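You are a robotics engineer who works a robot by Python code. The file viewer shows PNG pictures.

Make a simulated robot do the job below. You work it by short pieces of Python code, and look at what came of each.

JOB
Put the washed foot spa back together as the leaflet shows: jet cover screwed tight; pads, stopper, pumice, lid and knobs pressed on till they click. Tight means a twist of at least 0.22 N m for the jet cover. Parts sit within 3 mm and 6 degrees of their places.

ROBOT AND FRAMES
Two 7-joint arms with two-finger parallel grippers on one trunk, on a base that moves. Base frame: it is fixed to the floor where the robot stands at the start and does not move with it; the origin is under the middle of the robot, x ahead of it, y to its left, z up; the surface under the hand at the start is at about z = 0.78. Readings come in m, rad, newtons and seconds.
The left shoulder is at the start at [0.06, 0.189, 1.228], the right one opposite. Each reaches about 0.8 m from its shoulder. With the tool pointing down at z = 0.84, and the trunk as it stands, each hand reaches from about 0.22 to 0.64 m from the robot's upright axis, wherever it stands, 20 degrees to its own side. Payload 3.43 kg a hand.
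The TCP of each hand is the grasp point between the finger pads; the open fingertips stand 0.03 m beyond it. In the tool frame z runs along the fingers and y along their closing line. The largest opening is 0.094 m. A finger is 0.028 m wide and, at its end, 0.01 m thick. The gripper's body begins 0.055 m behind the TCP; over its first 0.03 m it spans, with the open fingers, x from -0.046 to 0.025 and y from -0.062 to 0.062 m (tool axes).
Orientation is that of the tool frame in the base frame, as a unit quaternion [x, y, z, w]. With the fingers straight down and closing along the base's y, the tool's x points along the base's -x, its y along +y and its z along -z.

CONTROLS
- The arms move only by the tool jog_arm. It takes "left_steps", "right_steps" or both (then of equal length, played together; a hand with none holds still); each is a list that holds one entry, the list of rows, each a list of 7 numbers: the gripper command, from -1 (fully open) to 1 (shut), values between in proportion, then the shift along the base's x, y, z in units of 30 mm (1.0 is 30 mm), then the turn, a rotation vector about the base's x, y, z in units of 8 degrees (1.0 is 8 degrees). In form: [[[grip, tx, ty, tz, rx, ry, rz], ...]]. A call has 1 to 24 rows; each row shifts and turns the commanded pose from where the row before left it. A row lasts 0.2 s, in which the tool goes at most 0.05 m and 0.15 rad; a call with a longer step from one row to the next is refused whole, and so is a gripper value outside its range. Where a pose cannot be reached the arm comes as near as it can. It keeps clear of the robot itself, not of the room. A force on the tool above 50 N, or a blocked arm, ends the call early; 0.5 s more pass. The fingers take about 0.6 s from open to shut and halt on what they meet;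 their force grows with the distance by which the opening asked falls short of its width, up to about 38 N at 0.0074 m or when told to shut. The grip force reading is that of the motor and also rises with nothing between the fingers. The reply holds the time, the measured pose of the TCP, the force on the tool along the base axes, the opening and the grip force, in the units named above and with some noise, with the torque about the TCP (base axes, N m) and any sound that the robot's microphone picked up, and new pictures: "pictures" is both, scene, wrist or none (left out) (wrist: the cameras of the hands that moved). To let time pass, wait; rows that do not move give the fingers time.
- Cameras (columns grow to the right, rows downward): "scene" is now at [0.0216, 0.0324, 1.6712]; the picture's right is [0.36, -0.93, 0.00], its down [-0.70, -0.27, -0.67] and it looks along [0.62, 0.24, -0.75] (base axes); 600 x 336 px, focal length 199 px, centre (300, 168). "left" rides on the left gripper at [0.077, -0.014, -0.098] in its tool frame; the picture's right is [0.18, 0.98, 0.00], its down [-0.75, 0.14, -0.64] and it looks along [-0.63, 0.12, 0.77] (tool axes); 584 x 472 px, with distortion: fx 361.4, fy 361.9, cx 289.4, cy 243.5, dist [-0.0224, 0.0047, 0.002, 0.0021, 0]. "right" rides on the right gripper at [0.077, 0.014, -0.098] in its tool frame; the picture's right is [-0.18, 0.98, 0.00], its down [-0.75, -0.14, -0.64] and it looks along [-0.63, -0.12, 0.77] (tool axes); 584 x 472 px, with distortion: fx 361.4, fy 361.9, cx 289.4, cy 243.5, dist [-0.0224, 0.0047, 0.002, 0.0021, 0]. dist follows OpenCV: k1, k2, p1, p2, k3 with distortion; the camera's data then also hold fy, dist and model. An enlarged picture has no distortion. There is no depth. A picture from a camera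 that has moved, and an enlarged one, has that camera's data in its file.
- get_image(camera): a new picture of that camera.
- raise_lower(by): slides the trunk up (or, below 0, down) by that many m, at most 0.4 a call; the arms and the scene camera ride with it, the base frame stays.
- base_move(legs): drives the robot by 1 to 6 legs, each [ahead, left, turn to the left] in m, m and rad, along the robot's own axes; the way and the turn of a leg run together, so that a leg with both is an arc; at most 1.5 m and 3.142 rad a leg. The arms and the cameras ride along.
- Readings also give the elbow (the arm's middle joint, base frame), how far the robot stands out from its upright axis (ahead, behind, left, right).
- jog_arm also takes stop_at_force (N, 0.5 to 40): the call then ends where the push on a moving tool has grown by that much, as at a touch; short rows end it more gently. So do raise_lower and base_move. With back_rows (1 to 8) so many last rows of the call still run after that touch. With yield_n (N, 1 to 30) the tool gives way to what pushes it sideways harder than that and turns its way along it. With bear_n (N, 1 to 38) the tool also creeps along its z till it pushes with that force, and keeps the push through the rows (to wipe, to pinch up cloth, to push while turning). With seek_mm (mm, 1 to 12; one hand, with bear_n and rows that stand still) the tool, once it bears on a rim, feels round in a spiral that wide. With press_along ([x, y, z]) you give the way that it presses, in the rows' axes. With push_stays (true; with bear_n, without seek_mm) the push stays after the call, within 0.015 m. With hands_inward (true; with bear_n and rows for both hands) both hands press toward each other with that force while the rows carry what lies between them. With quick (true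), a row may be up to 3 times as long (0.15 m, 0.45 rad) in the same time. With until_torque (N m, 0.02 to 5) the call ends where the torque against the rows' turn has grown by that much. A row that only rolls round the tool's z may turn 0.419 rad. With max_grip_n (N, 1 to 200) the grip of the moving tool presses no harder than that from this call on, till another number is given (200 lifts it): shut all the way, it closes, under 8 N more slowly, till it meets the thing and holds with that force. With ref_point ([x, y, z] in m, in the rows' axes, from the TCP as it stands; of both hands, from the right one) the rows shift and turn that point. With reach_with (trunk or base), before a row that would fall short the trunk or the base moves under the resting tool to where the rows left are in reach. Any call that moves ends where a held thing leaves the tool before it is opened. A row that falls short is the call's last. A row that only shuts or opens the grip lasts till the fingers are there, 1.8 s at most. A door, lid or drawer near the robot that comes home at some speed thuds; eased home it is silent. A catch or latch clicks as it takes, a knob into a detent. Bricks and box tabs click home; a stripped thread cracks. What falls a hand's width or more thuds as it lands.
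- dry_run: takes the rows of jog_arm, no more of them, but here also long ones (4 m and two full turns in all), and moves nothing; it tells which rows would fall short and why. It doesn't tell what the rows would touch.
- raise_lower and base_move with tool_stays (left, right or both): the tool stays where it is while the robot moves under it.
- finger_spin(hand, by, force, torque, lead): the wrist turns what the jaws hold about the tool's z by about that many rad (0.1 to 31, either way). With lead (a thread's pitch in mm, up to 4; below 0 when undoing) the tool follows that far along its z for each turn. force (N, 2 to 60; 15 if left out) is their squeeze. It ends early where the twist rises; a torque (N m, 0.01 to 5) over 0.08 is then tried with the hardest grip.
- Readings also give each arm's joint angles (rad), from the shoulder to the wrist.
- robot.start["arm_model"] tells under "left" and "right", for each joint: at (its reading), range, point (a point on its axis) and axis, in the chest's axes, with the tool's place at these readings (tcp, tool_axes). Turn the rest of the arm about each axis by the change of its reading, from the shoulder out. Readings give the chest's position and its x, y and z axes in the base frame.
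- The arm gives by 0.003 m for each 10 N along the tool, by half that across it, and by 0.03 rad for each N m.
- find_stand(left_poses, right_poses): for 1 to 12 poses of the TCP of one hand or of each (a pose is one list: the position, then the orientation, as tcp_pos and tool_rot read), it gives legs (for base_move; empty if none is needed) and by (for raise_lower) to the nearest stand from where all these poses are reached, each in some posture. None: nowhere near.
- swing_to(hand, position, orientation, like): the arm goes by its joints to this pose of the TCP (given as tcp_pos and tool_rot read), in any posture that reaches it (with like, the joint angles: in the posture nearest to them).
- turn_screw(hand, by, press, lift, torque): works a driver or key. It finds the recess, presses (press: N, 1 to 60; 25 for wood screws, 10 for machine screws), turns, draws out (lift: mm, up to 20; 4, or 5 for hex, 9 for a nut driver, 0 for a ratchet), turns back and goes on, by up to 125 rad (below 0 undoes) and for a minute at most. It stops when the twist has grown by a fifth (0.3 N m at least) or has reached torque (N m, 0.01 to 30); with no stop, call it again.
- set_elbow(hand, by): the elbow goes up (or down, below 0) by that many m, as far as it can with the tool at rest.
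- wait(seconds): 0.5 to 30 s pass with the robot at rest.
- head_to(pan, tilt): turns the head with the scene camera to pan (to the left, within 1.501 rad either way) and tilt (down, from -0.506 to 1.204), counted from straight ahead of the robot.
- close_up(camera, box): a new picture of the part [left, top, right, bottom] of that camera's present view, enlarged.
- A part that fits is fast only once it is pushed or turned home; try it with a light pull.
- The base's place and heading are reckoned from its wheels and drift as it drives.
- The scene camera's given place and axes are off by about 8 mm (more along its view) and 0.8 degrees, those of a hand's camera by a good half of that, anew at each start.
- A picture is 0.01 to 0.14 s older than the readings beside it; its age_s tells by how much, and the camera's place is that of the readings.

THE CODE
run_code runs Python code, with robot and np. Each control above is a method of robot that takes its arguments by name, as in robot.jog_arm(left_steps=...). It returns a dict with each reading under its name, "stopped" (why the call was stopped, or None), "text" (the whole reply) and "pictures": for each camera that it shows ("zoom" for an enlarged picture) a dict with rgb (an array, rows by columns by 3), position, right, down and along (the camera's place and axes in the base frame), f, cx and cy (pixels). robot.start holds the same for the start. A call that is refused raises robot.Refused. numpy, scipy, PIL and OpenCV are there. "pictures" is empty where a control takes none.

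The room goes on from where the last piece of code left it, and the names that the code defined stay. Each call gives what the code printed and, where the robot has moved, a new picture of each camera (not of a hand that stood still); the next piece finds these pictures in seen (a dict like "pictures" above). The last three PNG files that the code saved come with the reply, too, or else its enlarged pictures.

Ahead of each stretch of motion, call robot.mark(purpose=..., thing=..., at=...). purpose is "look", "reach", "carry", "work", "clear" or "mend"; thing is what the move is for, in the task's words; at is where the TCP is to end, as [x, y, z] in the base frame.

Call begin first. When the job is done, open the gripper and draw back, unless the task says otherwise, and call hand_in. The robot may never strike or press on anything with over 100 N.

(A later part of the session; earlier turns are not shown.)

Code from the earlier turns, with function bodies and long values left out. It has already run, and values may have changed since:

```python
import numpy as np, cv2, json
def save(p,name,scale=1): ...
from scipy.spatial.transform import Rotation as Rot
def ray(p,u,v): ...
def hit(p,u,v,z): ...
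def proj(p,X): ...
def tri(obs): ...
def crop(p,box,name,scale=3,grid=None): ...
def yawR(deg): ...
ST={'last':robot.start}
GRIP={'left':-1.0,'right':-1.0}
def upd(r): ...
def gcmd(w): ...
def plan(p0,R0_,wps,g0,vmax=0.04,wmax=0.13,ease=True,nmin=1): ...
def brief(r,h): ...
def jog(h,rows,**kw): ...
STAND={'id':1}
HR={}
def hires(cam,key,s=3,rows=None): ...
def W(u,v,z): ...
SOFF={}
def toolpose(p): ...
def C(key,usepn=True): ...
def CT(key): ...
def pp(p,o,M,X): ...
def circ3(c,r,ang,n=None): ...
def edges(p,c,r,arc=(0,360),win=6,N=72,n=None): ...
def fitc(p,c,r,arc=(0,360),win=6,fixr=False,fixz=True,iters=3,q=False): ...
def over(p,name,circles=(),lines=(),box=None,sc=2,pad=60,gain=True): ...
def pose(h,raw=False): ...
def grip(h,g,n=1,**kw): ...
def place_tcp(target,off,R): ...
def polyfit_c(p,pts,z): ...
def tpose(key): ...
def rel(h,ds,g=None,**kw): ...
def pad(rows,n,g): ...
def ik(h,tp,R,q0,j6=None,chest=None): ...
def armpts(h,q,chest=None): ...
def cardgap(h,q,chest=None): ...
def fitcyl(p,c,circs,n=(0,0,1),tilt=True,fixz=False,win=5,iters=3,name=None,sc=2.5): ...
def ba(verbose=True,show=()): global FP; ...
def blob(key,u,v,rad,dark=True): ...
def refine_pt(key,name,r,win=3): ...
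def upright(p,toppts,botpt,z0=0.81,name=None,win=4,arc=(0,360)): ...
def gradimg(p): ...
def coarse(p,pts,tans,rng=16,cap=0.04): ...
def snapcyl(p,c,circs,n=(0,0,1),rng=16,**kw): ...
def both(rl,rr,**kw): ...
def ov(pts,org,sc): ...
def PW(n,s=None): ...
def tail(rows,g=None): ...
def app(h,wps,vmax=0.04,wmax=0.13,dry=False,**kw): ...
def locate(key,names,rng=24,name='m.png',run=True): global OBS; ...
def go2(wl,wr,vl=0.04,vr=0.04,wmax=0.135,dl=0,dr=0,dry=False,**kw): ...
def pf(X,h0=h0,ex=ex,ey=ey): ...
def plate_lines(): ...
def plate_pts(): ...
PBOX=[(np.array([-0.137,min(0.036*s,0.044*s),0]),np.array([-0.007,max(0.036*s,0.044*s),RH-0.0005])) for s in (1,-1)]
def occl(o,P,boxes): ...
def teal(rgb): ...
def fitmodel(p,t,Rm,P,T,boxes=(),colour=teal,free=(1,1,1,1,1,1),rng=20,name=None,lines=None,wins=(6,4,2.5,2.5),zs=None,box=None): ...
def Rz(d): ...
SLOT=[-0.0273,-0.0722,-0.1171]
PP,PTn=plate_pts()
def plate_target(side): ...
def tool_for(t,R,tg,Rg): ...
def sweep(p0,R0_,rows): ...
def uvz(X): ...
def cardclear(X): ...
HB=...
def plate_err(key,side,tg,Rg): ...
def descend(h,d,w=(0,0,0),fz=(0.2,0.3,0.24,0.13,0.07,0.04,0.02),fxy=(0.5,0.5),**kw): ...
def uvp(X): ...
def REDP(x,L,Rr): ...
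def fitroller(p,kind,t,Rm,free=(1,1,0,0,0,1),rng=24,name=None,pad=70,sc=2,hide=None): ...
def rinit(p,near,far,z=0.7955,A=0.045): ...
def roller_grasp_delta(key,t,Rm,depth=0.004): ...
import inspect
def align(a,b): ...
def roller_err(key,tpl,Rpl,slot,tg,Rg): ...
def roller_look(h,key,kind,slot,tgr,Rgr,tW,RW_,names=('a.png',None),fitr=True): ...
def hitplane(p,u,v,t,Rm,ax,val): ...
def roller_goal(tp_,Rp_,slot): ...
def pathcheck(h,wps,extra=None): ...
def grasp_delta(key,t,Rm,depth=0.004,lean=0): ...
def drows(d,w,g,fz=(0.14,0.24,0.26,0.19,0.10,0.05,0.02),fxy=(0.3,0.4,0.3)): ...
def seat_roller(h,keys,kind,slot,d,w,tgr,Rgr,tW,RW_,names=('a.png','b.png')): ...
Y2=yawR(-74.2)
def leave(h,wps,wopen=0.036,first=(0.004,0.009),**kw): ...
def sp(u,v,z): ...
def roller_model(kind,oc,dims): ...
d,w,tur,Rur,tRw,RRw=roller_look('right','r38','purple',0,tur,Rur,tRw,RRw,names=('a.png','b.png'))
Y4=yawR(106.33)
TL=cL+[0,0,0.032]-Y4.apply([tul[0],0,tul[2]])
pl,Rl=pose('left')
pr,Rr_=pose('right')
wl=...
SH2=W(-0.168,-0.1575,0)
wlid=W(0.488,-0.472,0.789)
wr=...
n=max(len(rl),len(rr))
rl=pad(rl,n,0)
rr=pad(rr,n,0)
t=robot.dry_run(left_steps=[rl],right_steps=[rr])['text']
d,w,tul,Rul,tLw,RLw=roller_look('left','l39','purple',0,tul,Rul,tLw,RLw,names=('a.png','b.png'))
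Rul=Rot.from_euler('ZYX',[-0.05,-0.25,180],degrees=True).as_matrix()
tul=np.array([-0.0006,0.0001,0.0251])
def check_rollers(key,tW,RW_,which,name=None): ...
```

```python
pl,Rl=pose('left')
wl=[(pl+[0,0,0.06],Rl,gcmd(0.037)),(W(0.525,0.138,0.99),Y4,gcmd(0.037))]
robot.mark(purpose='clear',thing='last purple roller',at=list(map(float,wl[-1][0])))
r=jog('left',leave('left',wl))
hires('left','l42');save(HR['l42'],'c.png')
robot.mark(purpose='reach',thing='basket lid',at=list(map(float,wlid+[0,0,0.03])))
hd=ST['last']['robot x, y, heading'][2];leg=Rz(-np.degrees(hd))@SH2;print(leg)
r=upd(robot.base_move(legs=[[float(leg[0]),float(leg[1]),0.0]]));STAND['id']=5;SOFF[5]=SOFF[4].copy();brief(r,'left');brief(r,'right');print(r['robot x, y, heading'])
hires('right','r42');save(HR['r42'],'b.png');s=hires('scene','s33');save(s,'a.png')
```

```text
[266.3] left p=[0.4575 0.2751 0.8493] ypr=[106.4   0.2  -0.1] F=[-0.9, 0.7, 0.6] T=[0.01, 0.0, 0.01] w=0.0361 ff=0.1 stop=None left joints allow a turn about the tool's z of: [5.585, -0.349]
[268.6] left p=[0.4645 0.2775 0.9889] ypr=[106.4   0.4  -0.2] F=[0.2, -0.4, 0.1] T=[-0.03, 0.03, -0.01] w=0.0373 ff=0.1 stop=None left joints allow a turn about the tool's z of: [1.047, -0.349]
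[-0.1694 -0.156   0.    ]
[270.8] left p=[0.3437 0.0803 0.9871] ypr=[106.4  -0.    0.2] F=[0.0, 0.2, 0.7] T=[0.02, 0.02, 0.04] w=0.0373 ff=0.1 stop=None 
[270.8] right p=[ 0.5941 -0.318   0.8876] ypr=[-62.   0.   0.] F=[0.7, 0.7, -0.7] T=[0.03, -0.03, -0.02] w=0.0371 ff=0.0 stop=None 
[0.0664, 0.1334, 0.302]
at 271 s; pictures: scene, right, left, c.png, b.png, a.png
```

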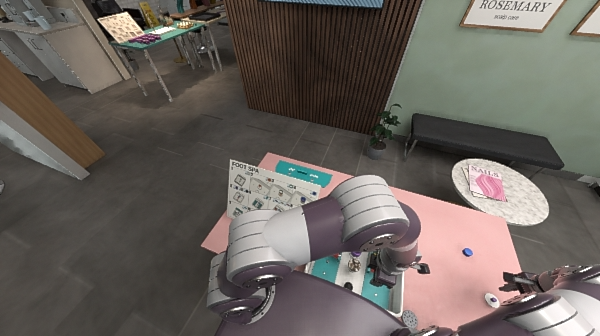

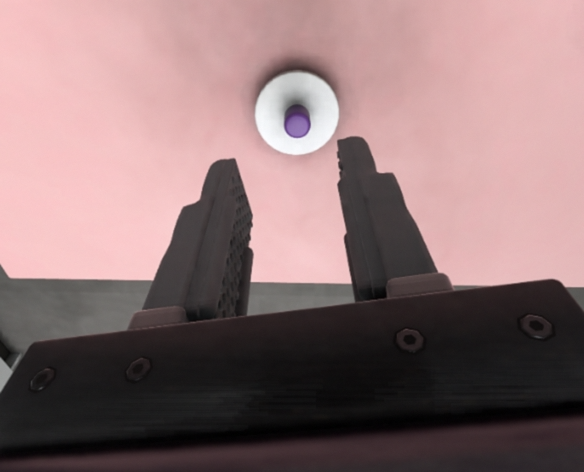

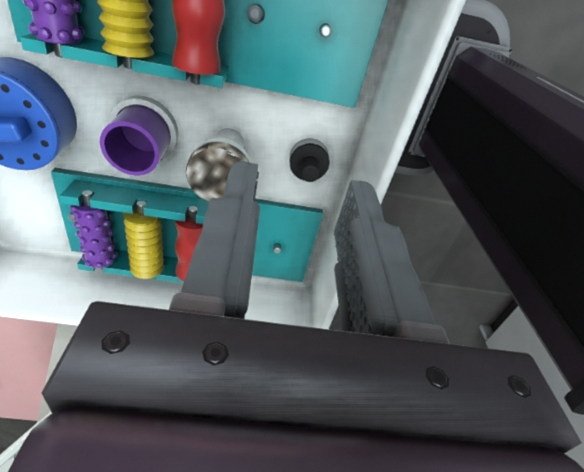

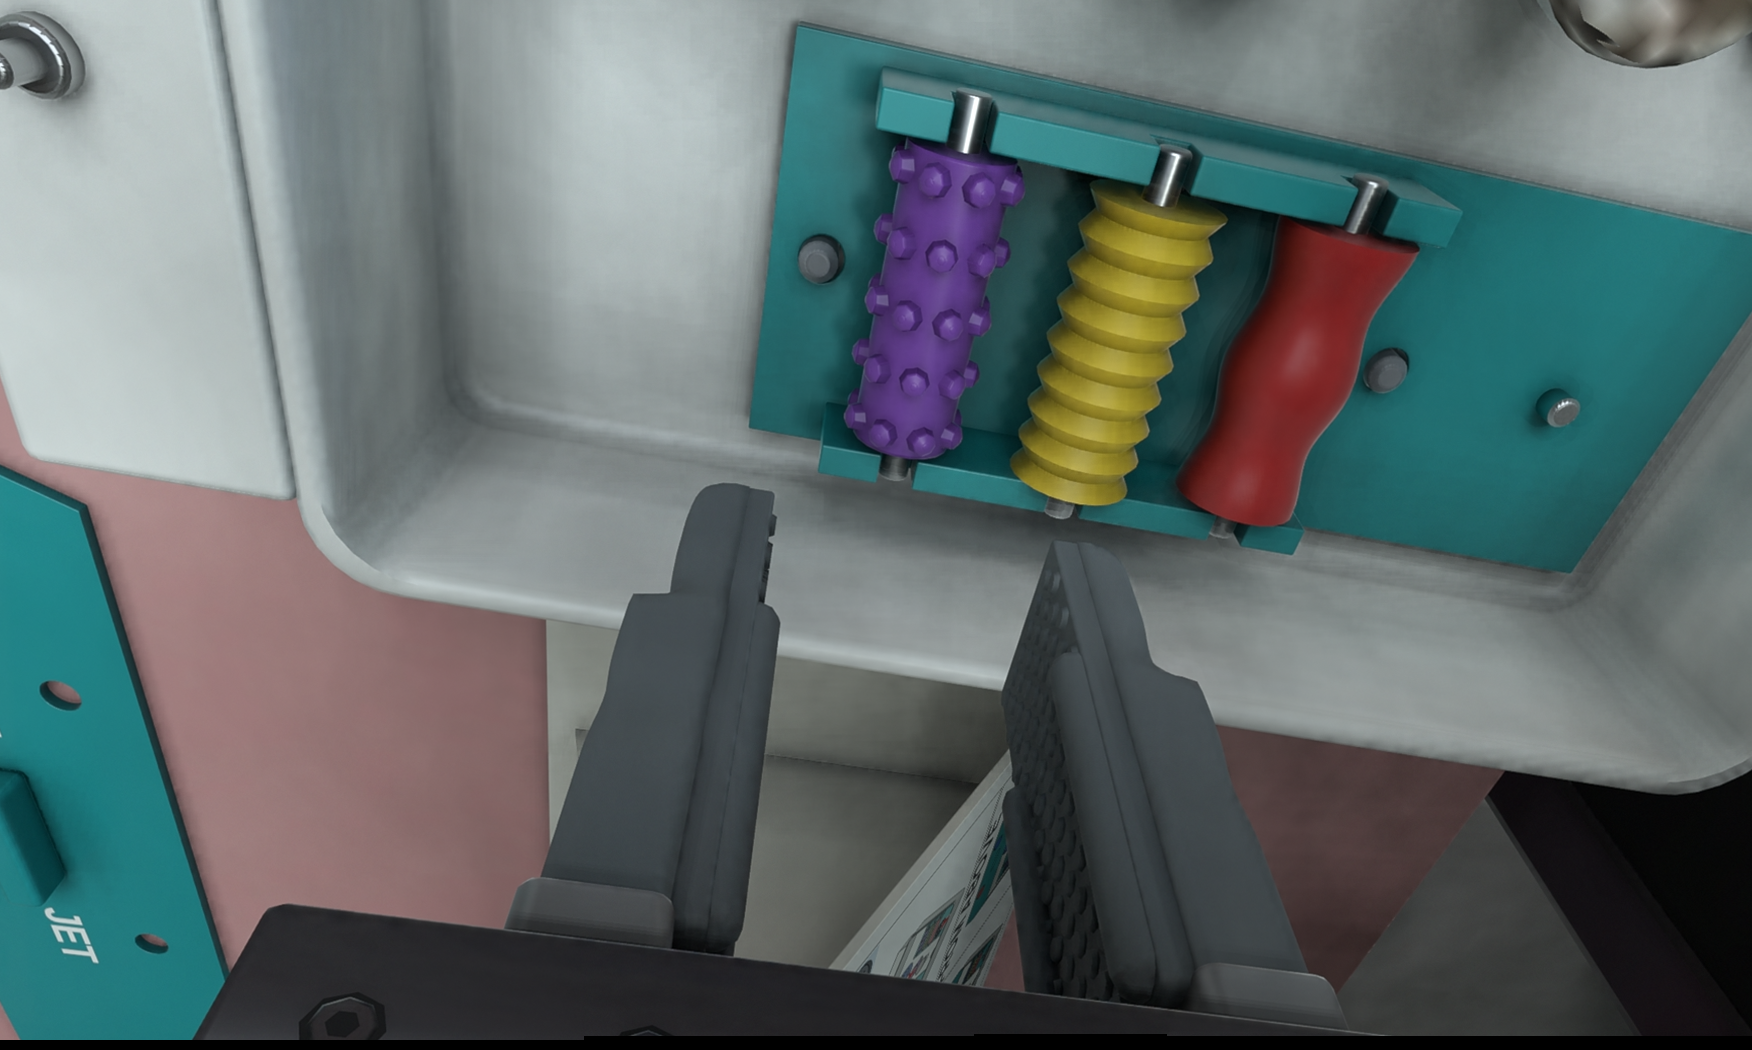

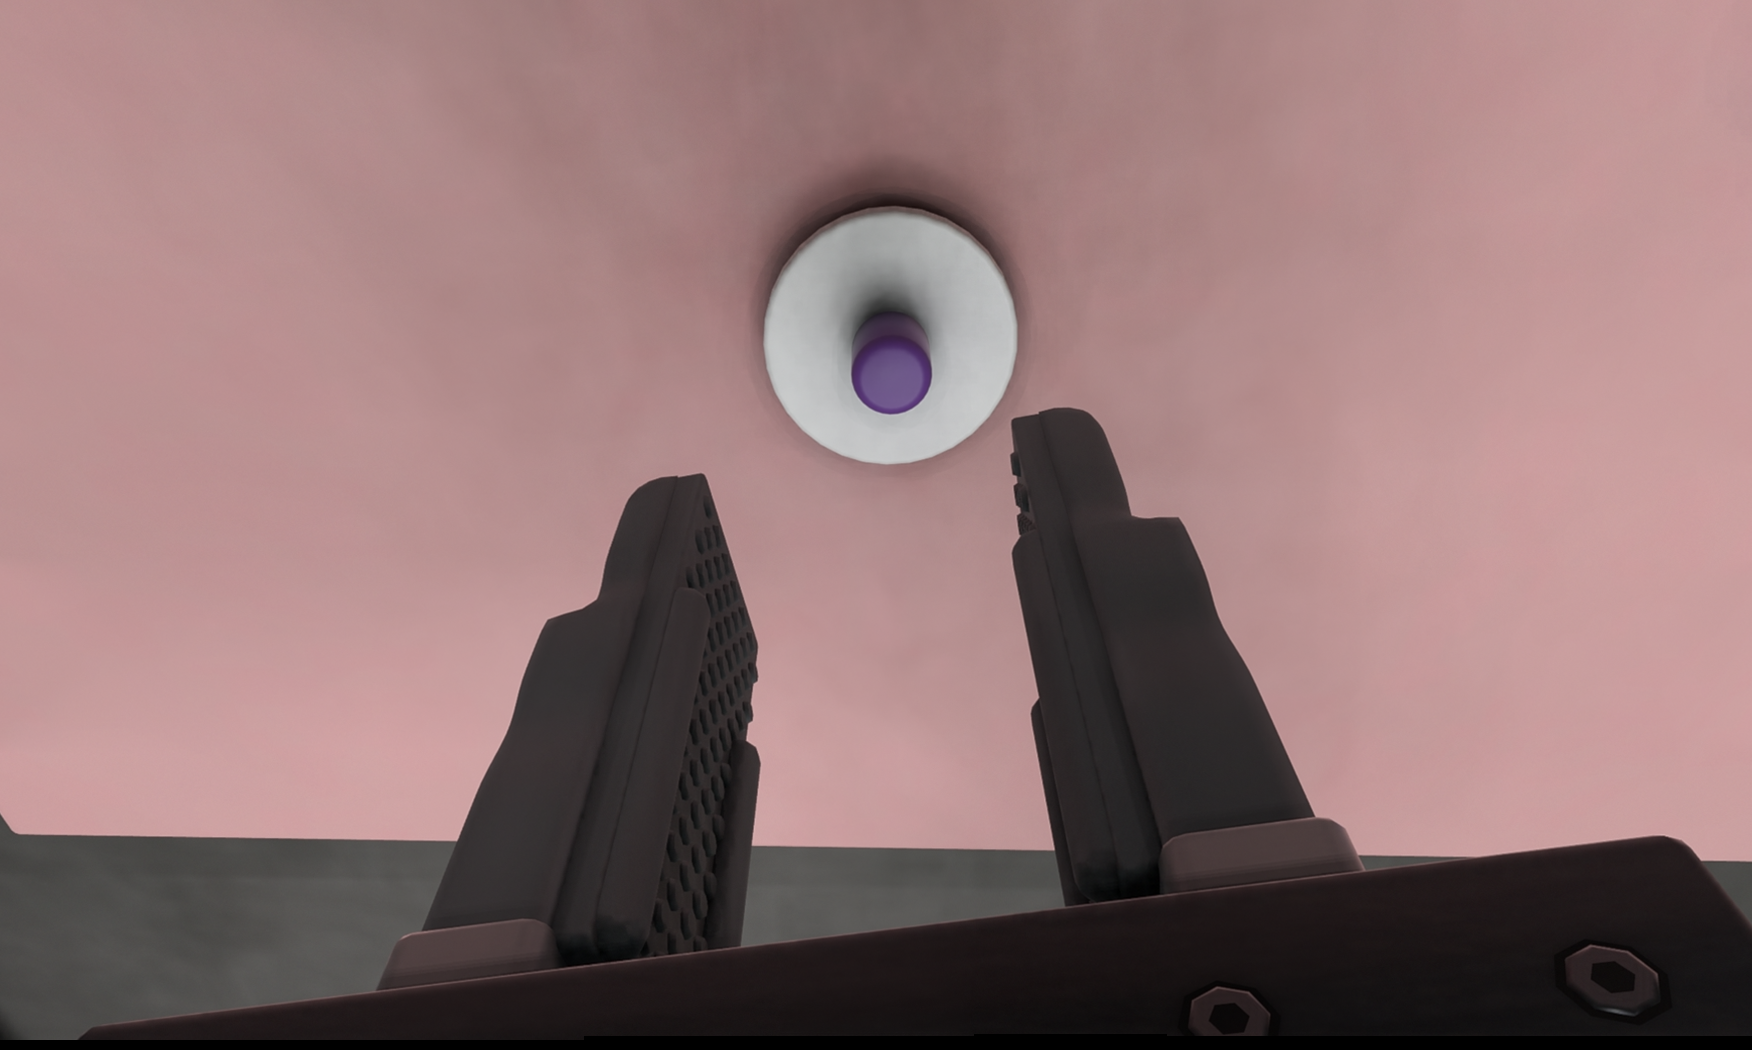

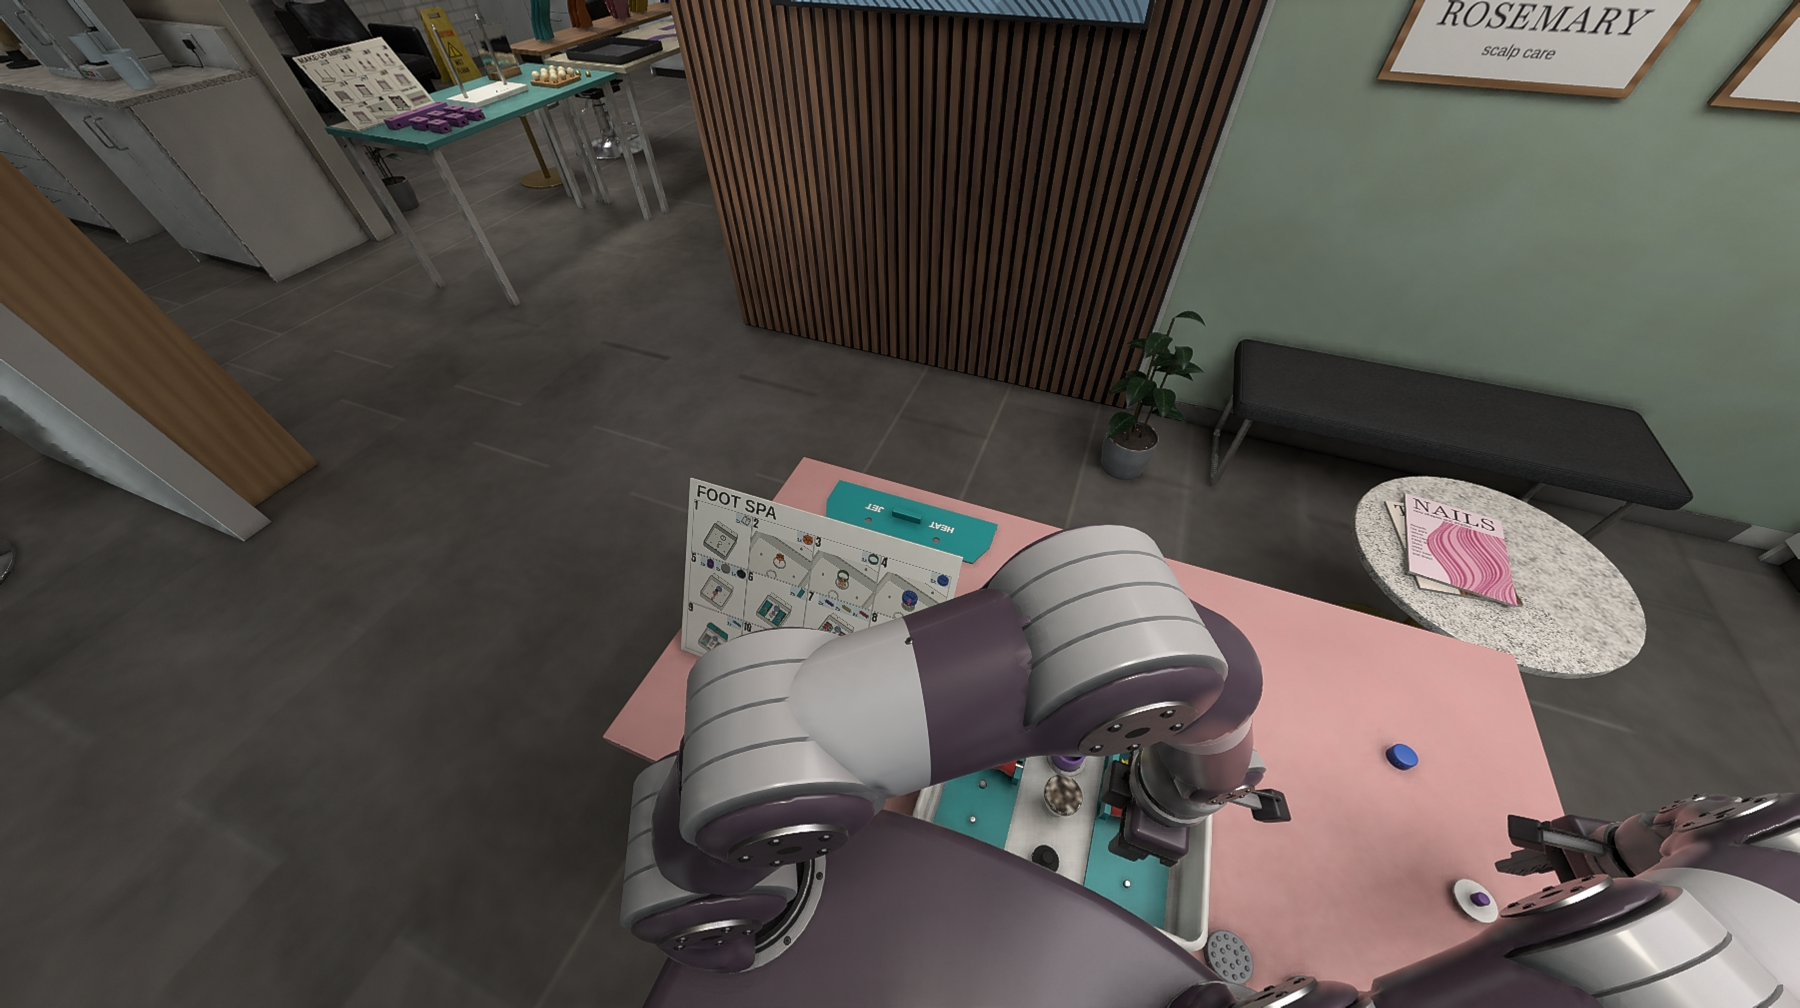

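```python
hires('left','l43');locate('l43',['btop','pegNR'],rng=24,name='c.png')
def circ_obs(key,pts,z,win=3,arc=(0,360)):
    p=C(key);c,r_=polyfit_c(p,pts,z);c,r_=fitc(p,c,r_,win=win,arc=arc,q=True);uv=proj(p,c)[0];return (p,*uv),r_,c
o1,r1_,c1=circ_obs('r42',[(890,209),(1016,335),(890,463),(765,335)],0.789)
o2,r2_,c2=circ_obs('r29',[(1600,227),(1686,300),(1620,425),(1510,467),(1424,385),(1482,279)],0.789)
o3,r3_,c3=circ_obs('r15',[(1400+500/3,350+119/3),(1400+676/3,350+270/3),(1400+560/3,350+488/3),(1400+310/3,350+586/3),(1400+131/3,350+440/3),(1400+270/3,350+212/3)],0.789)
X,e=tri([o1,o2,o3]);print('disc',X,uvp(X),e,r1_,r2_,r3_)
p=C('r42');wd,rwd=fitc(p,hit(p,*o1[1:],X[2]),r1_,win=3)
# knob top on the same axis
def onaxis(p,u,v,c):
    o,dd=ray(p,u,v);s=((c[:2]-o[:2])@dd[:2])/(dd[:2]@dd[:2]);return o+s*dd
for k,uv,c in (('r42',(891.5,375.5),wd),('r29',(1380+629/3,180+617/3),hit(C('r29'),*o2[1:],X[2])),('r15',(1400+473/3,350+439/3),hit(C('r15'),*o3[1:],X[2]))): print(k,onaxis(C(k),*uv,c),c)
crop(HR['r41'],(130,780,400,1000),'a.png',scale=4)
print(np.linalg.norm(hit(p,852,374,0.80)-hit(p,931.5,374,0.80)))
```

```text
btop [383.9 446.3] shift [11.6 -0. ] score 0.040
pegNR [760.5  34.2] shift [14.7 -2.8] score 0.040
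c.png box [0, 0, 1752, 1000] sc 0.86
left [ 6.46 -4.61 -4.07  6.26  1.53  2.31] +- [0.31 0.18 0.75 0.99 1.55 0.86]
right [-4.49 -1.69  2.11 -1.06 -4.89 -0.07] +- [0.29 0.17 0.75 0.97 1.47 0.87]
rms 0.36 stands {2: array([0.0001, 0.    , 0.0003]), 3: array([ 0.0019, -0.0002,  0.0015]), 4: array([ 0.0019, -0.0002,  0.0015]), 5: array([-0.0008, -0.0017,  0.0027])}
pn l43 [ 0.   0.  -0.1 -0.   0.  -0. ]
disc [ 0.5991 -0.3175  0.7884] [ 0.4875 -0.4712  0.7884] [0.001, 0.0008, 0.0004] 0.022827471992361688 0.022979432471913166 0.022876354051098724
circle [ 0.5985 -0.3167  0.7884] r 0.0229 n 71 inl 0.99 px [890.  347.5]
r42 [ 0.5986 -0.3167  0.8013] [ 0.5985 -0.3167  0.7884]
r29 [ 0.5992 -0.3185  0.8025] [ 0.5992 -0.3185  0.7884]
r15 [ 0.5995 -0.3175  0.8025] [ 0.5995 -0.3175  0.7884]
0.013804387840534291
at 271 s; pictures: c.png, a.png
```

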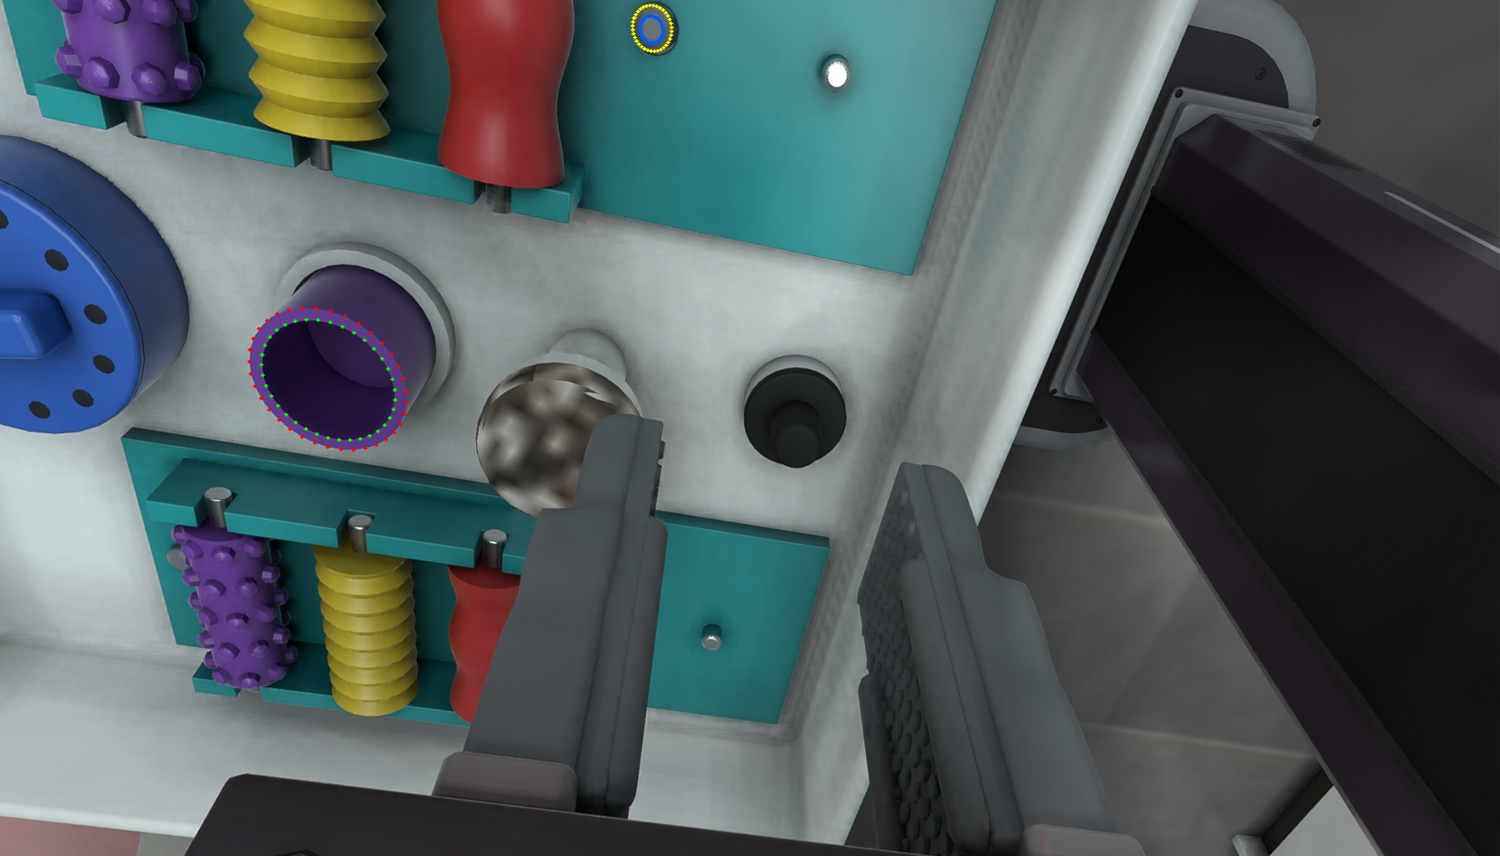

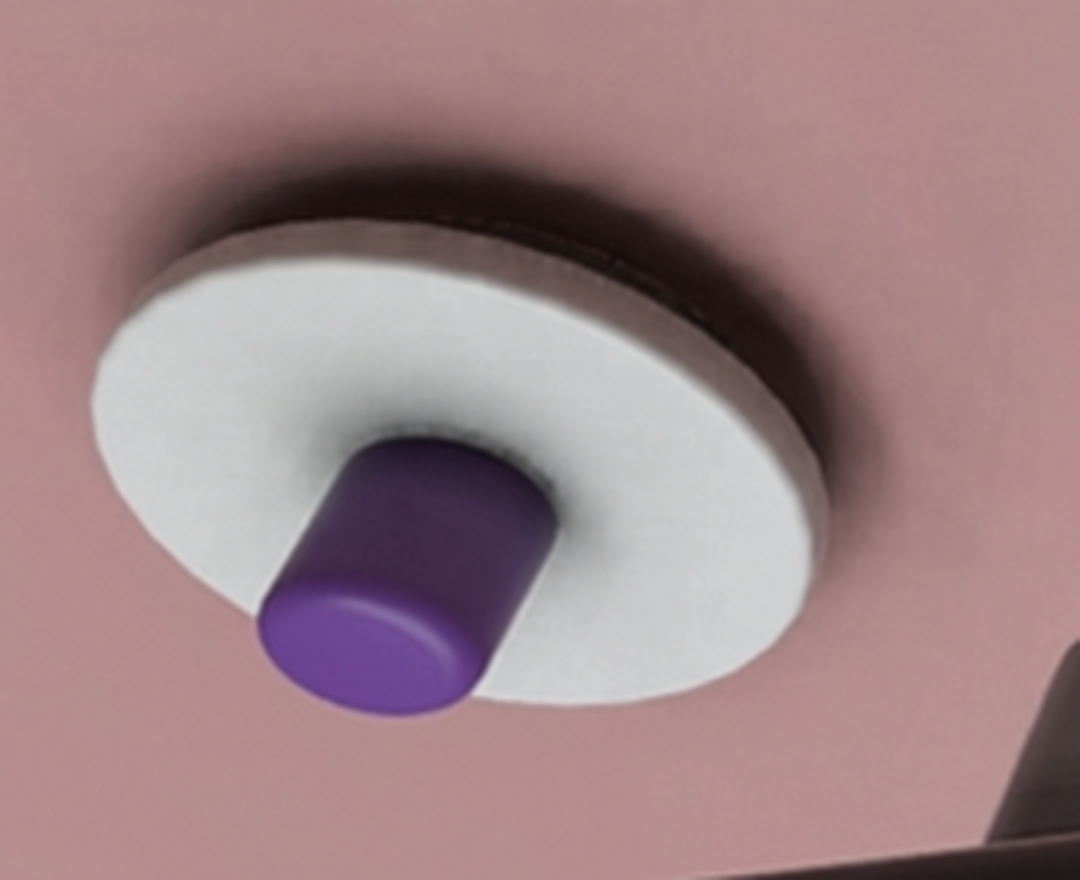

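```python
tp,R=tpose('r42');G=np.array([wd[0],wd[1],0.7884+0.0025+0.03]);dr=G-tp;wr_=np.degrees(Rot.from_matrix(yawR(-62).as_matrix()@R.T).as_rotvec());print(dr,wr_)
pl,Rl=pose('left')
wl=[(W(0.39,0.12,1.06),Y4,None),(W(0.50,0.40,1.115),Y4,gcmd(0.04))]
print(min(cardclear(p_+R_.apply(np.vstack([HB,[[0,0.03,0.03],[0,-0.03,0.03]]]))) for p_,R_ in sweep(pl,Rl,plan(pl,Rl,wl,0))))
rl=tail(plan(pl,Rl,wl,GRIP['left'],0.045));rr=drows(dr,wr_,gcmd(0.028),(0.1,0.17,0.2,0.19,0.14,0.1,0.055,0.03,0.015));n=max(len(rl),len(rr));rl=pad(rl,n,0);rr=pad(rr,n,0)
t=robot.dry_run(left_steps=[rl],right_steps=[rr])['text'];assert 'every row' in t,t
r=both(rl,rr)
hires('right','r43');tp,R=tpose('r43')
WL=[(0.0229,0,(-75,75)),(0.0229,0,(150,210)),(0.007,0,(-70,70))]
p=CT('r43');c0=R.T@(wd-tp);print(c0);over(p,'a.png',[(c0,0.0229),(c0,0.007),(c0-[0,0,0.014],0.006)],sc=2.5)
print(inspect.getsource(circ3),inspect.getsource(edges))
```

```text
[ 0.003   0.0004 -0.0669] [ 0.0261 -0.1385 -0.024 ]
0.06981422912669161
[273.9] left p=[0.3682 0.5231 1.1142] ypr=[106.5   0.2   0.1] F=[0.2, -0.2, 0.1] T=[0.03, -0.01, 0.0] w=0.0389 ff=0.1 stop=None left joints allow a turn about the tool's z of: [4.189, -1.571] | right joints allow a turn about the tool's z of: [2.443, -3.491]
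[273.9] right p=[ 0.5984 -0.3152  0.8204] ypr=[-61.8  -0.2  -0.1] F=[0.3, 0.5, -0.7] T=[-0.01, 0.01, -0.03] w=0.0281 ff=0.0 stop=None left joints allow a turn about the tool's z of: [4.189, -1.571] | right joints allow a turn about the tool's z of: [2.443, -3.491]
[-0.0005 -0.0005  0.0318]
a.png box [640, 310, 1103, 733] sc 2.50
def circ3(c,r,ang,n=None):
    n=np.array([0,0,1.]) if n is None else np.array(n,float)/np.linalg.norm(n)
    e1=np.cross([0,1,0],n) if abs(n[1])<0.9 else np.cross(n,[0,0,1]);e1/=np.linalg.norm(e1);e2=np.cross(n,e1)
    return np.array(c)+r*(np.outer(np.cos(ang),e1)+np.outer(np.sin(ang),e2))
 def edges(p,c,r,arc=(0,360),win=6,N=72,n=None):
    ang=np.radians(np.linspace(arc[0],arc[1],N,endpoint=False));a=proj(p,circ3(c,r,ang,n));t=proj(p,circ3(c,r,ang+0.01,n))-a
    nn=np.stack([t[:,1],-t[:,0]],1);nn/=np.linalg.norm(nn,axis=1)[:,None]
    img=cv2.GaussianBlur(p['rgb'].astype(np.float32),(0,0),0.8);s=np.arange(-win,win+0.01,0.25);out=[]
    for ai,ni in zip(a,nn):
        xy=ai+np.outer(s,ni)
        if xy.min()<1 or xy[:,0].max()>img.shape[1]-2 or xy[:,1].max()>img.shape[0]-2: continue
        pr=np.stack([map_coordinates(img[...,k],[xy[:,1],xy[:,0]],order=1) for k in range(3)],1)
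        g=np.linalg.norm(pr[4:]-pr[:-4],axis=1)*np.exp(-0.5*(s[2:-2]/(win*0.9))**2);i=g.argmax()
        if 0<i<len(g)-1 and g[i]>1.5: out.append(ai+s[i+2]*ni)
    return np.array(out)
at 274 s; pictures: scene, right, left, a.png
```

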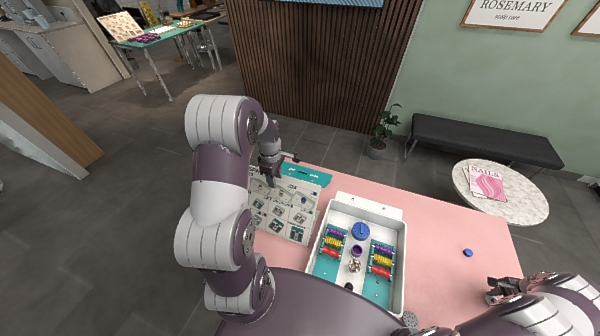

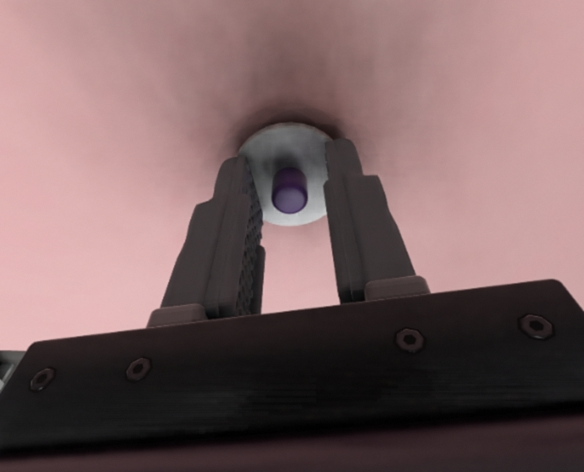

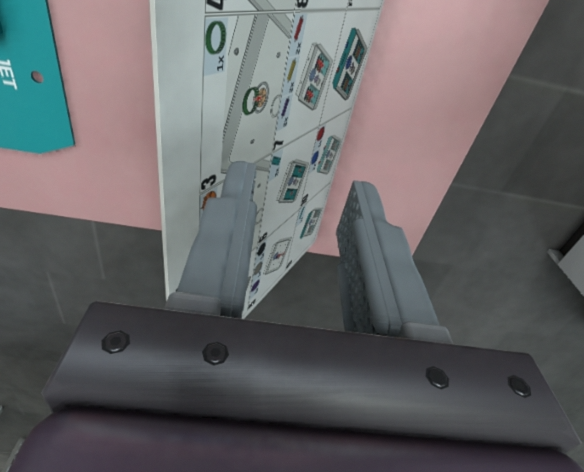

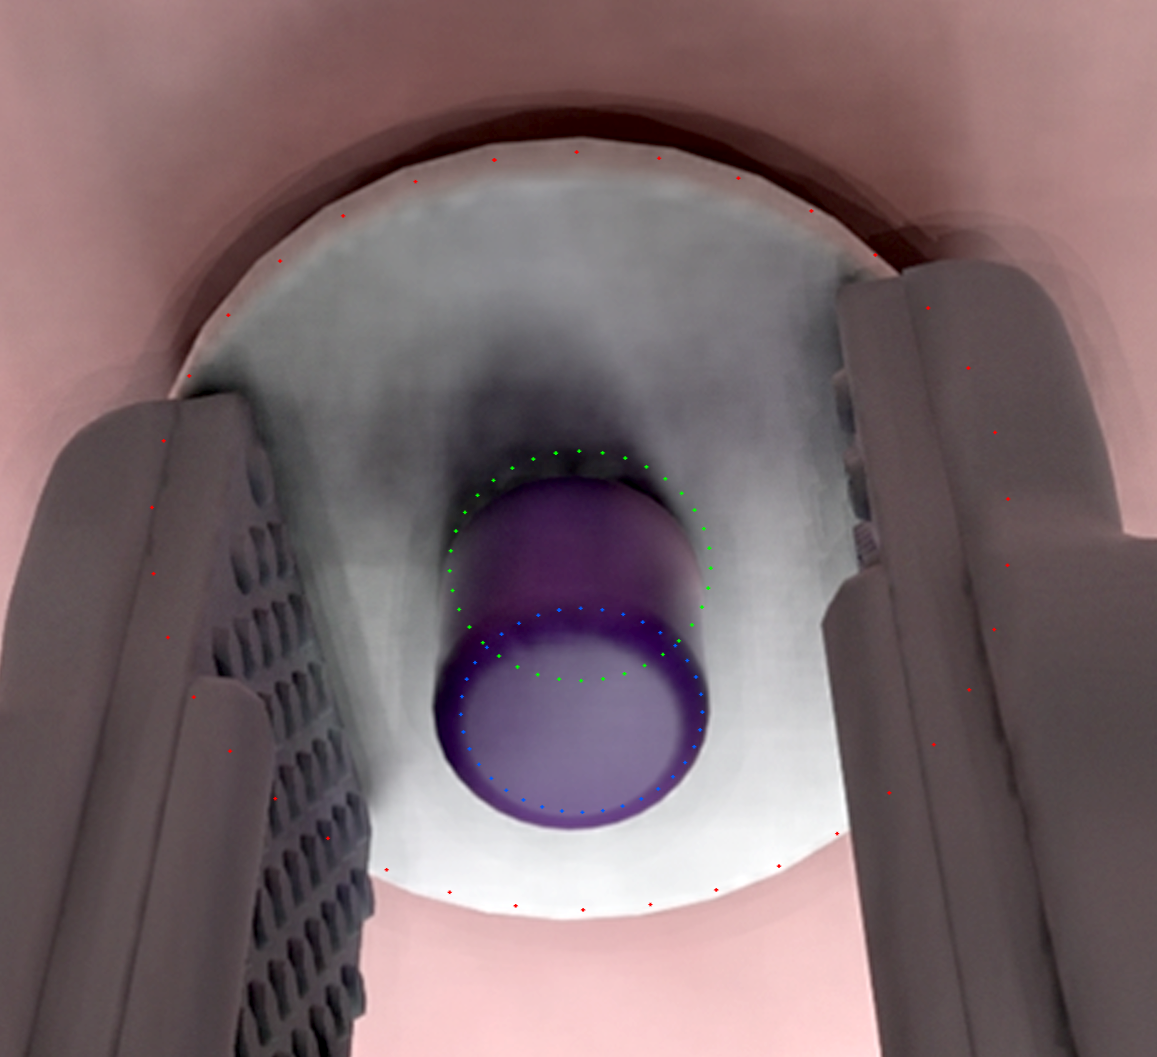

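```python
Bk=PW('btop');Y5=yawR(-62);TB=Bk+[0,0,0.003+0.032+0.012];print(uvp(TB))
robot.mark(purpose='carry',thing='basket lid',at=list(map(float,TB-[0,0,0.012])))
grip('right',1.0,max_grip_n=28)
pr,Rr_=pose('right')
wr=[(pr+[0,0,0.04],Rr_,None),(W(0.483,-0.33,0.91),Y5,None),(W(0.476,-0.15,0.945),Y5,None),(W(0.473,0.0,0.94),Y5,None),(TB+[0,0,0.03],Y5,None),(TB,Y5,None)]
r=app('right',wr)
hires('right','r44');p=CT('r44')
WL=[(0.023,0.003,(-55,55)),(0.0229,0,(160,200)),(0.007,0,(-60,60)),(0.007,-0.0125,(140,220))]
cw,nw=snapcyl(p,np.array([-0.0015,0,0.0315]),WL,rng=12,tilt=False,name='a.png')
save(HR['r44'],'b.png')
```

```text
[0.4695 0.0369 0.8856]
[275.3] right p=[ 0.5987 -0.3155  0.8208] ypr=[-61.8   0.1  -0.2] F=[-0.2, 0.7, 0.8] T=[-0.04, 0.02, 0.01] w=0.0126 ff=21.9 stop=None right joints allow a turn about the tool's z of: [2.443, -3.491]
[279.9] right p=[0.4366 0.1624 0.8863] ypr=[-62.   -0.1   0.3] F=[0.4, 0.5, 0.0] T=[-0.02, 0.05, -0.04] w=0.0126 ff=22.2 stop=None right joints allow a turn about the tool's z of: [1.222, -6.283]
coarse -2 -3 0.034
cyl [-0.0007  0.0002  0.0309] tilt deg [0. 0.] inl 0.93 61
a.png box [644, 303, 1109, 737] sc 2.50
at 280 s; pictures: scene, right, a.png, b.png
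```

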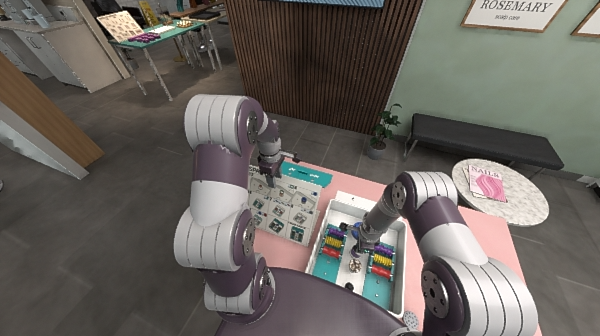

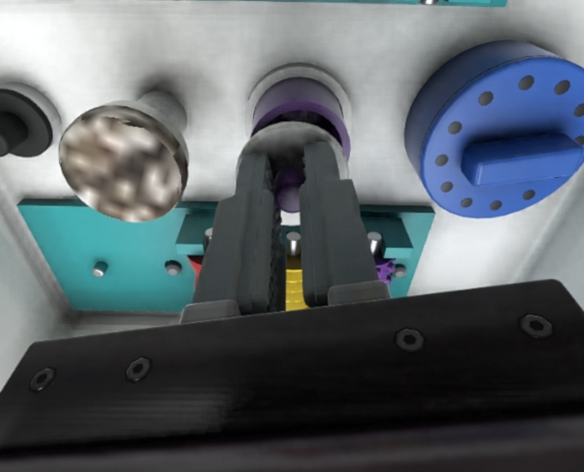

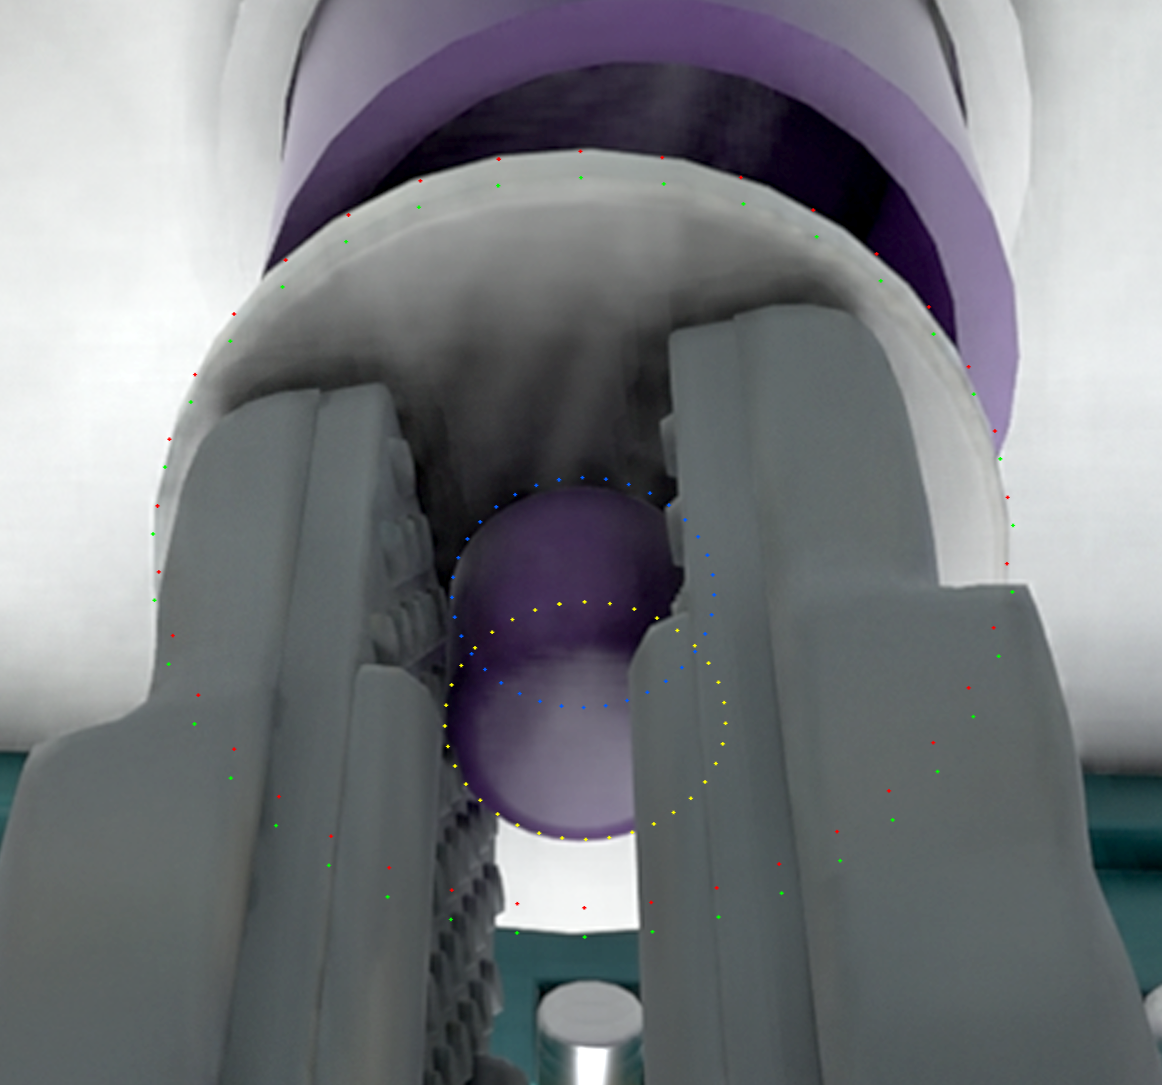

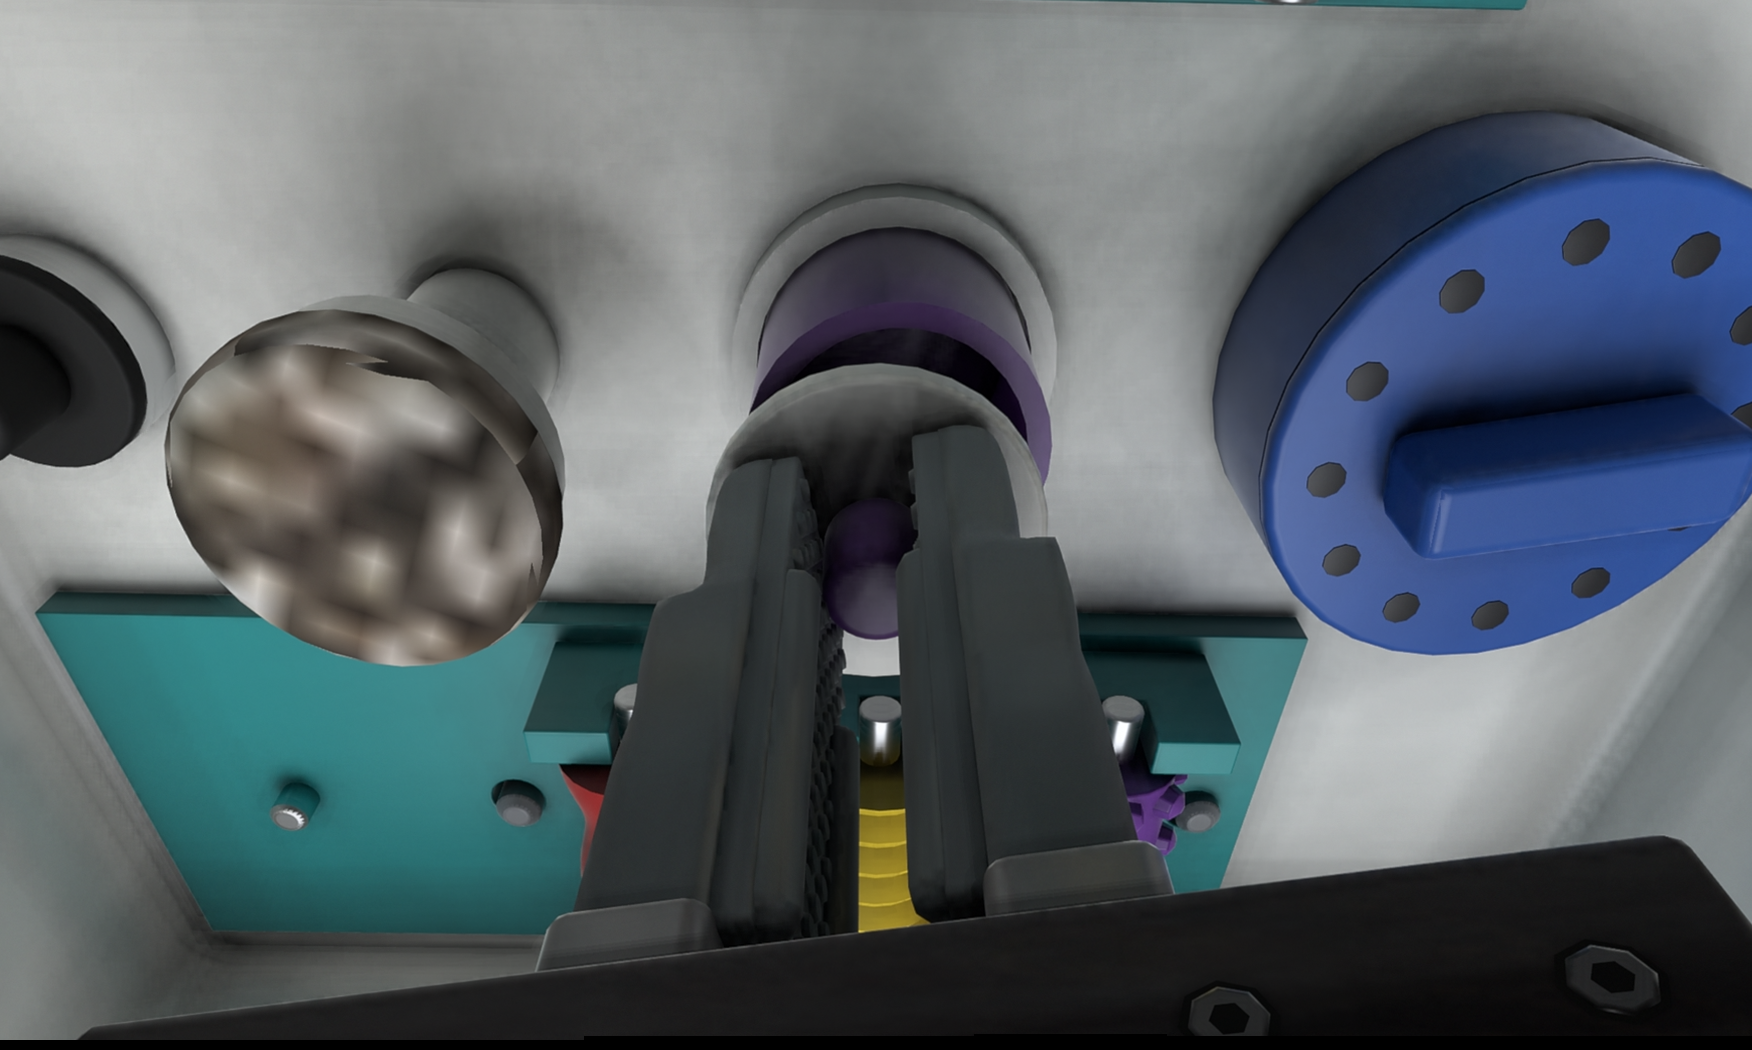

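```python
locate('r44',['pegNR','pegFR','k0','k1','k11','k10','k9','k8','k7'],rng=34,name='a.png')
tp,R=tpose('r44');p=C('r44');az=np.degrees(np.arctan2(*(p['position']-PW('btop'))[1::-1]))
cb,nb=snapcyl(p,PW('btop'),[(0.0218,0,(az-85,az+55)),(0.0184,0,(az-50,az+28))],rng=10,tilt=False,fixz=True,name='b.png')
print(cb-PW('btop'))
lidb=tp+R@(cw+[0,0,0.003]);d=cb-lidb;print('shift',d,uvp(d),'tilt',np.degrees(R[:2,2]))
```

```text
pegNR [515.6 816.4] shift [ 2.6 -3.3] score 0.040
pegFR [1198.9  823.3] shift [ 7.4 -1.2] score 0.040
k0 [1585.2  242.1] shift [ 16.4 -10.7] score 0.040
k1 [1695.6  254.8] shift [ 17.9 -10.3] score 0.040
k11 [1461.3  291.2] shift [ 14.8 -10.1] score 0.040
k10 [1366.5  381.2] shift [12.8 -9.1] score 0.040
k9 [1325.7  479.5] shift [11.5 -7.6] score 0.040
k8 [1340.8  559.9] shift [11.  -6.2] score 0.040
k7 [1400.6  607.1] shift [11.8 -5.4] score 0.040
a.png box [0, 0, 1752, 1000] sc 0.86
left [ 6.45 -4.56 -4.01  6.52  1.33  2.46] +- [0.3  0.18 0.75 0.96 1.5  0.83]
right [-4.59 -1.69  2.15 -0.97 -4.41 -0.16] +- [0.29 0.16 0.74 0.93 1.41 0.85]
rms 0.35 stands {2: array([ 0.0002, -0.    ,  0.0004]), 3: array([ 0.0018, -0.0001,  0.0016]), 4: array([ 0.0019, -0.0002,  0.0015]), 5: array([-0.0003, -0.0004,  0.0027])}
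pn l43 [ 0.2  0.6  0.2  0.3 -0.1  0. ]
pn r44 [-0.2 -0.6 -0.7  0.2  0.5  0.1]
coarse 0 -1 0.040
cyl [0.4412 0.167  0.8383] tilt deg [-0. -0.] inl 1.00 57
b.png box [685, 241, 1110, 645] sc 2.50
[0.     0.0002 0.    ]
shift [ 0.0019  0.0046 -0.0143] [ 0.0031  0.0038 -0.0143] tilt [0.3246 0.062 ]
at 280 s; pictures: a.png, b.png
```

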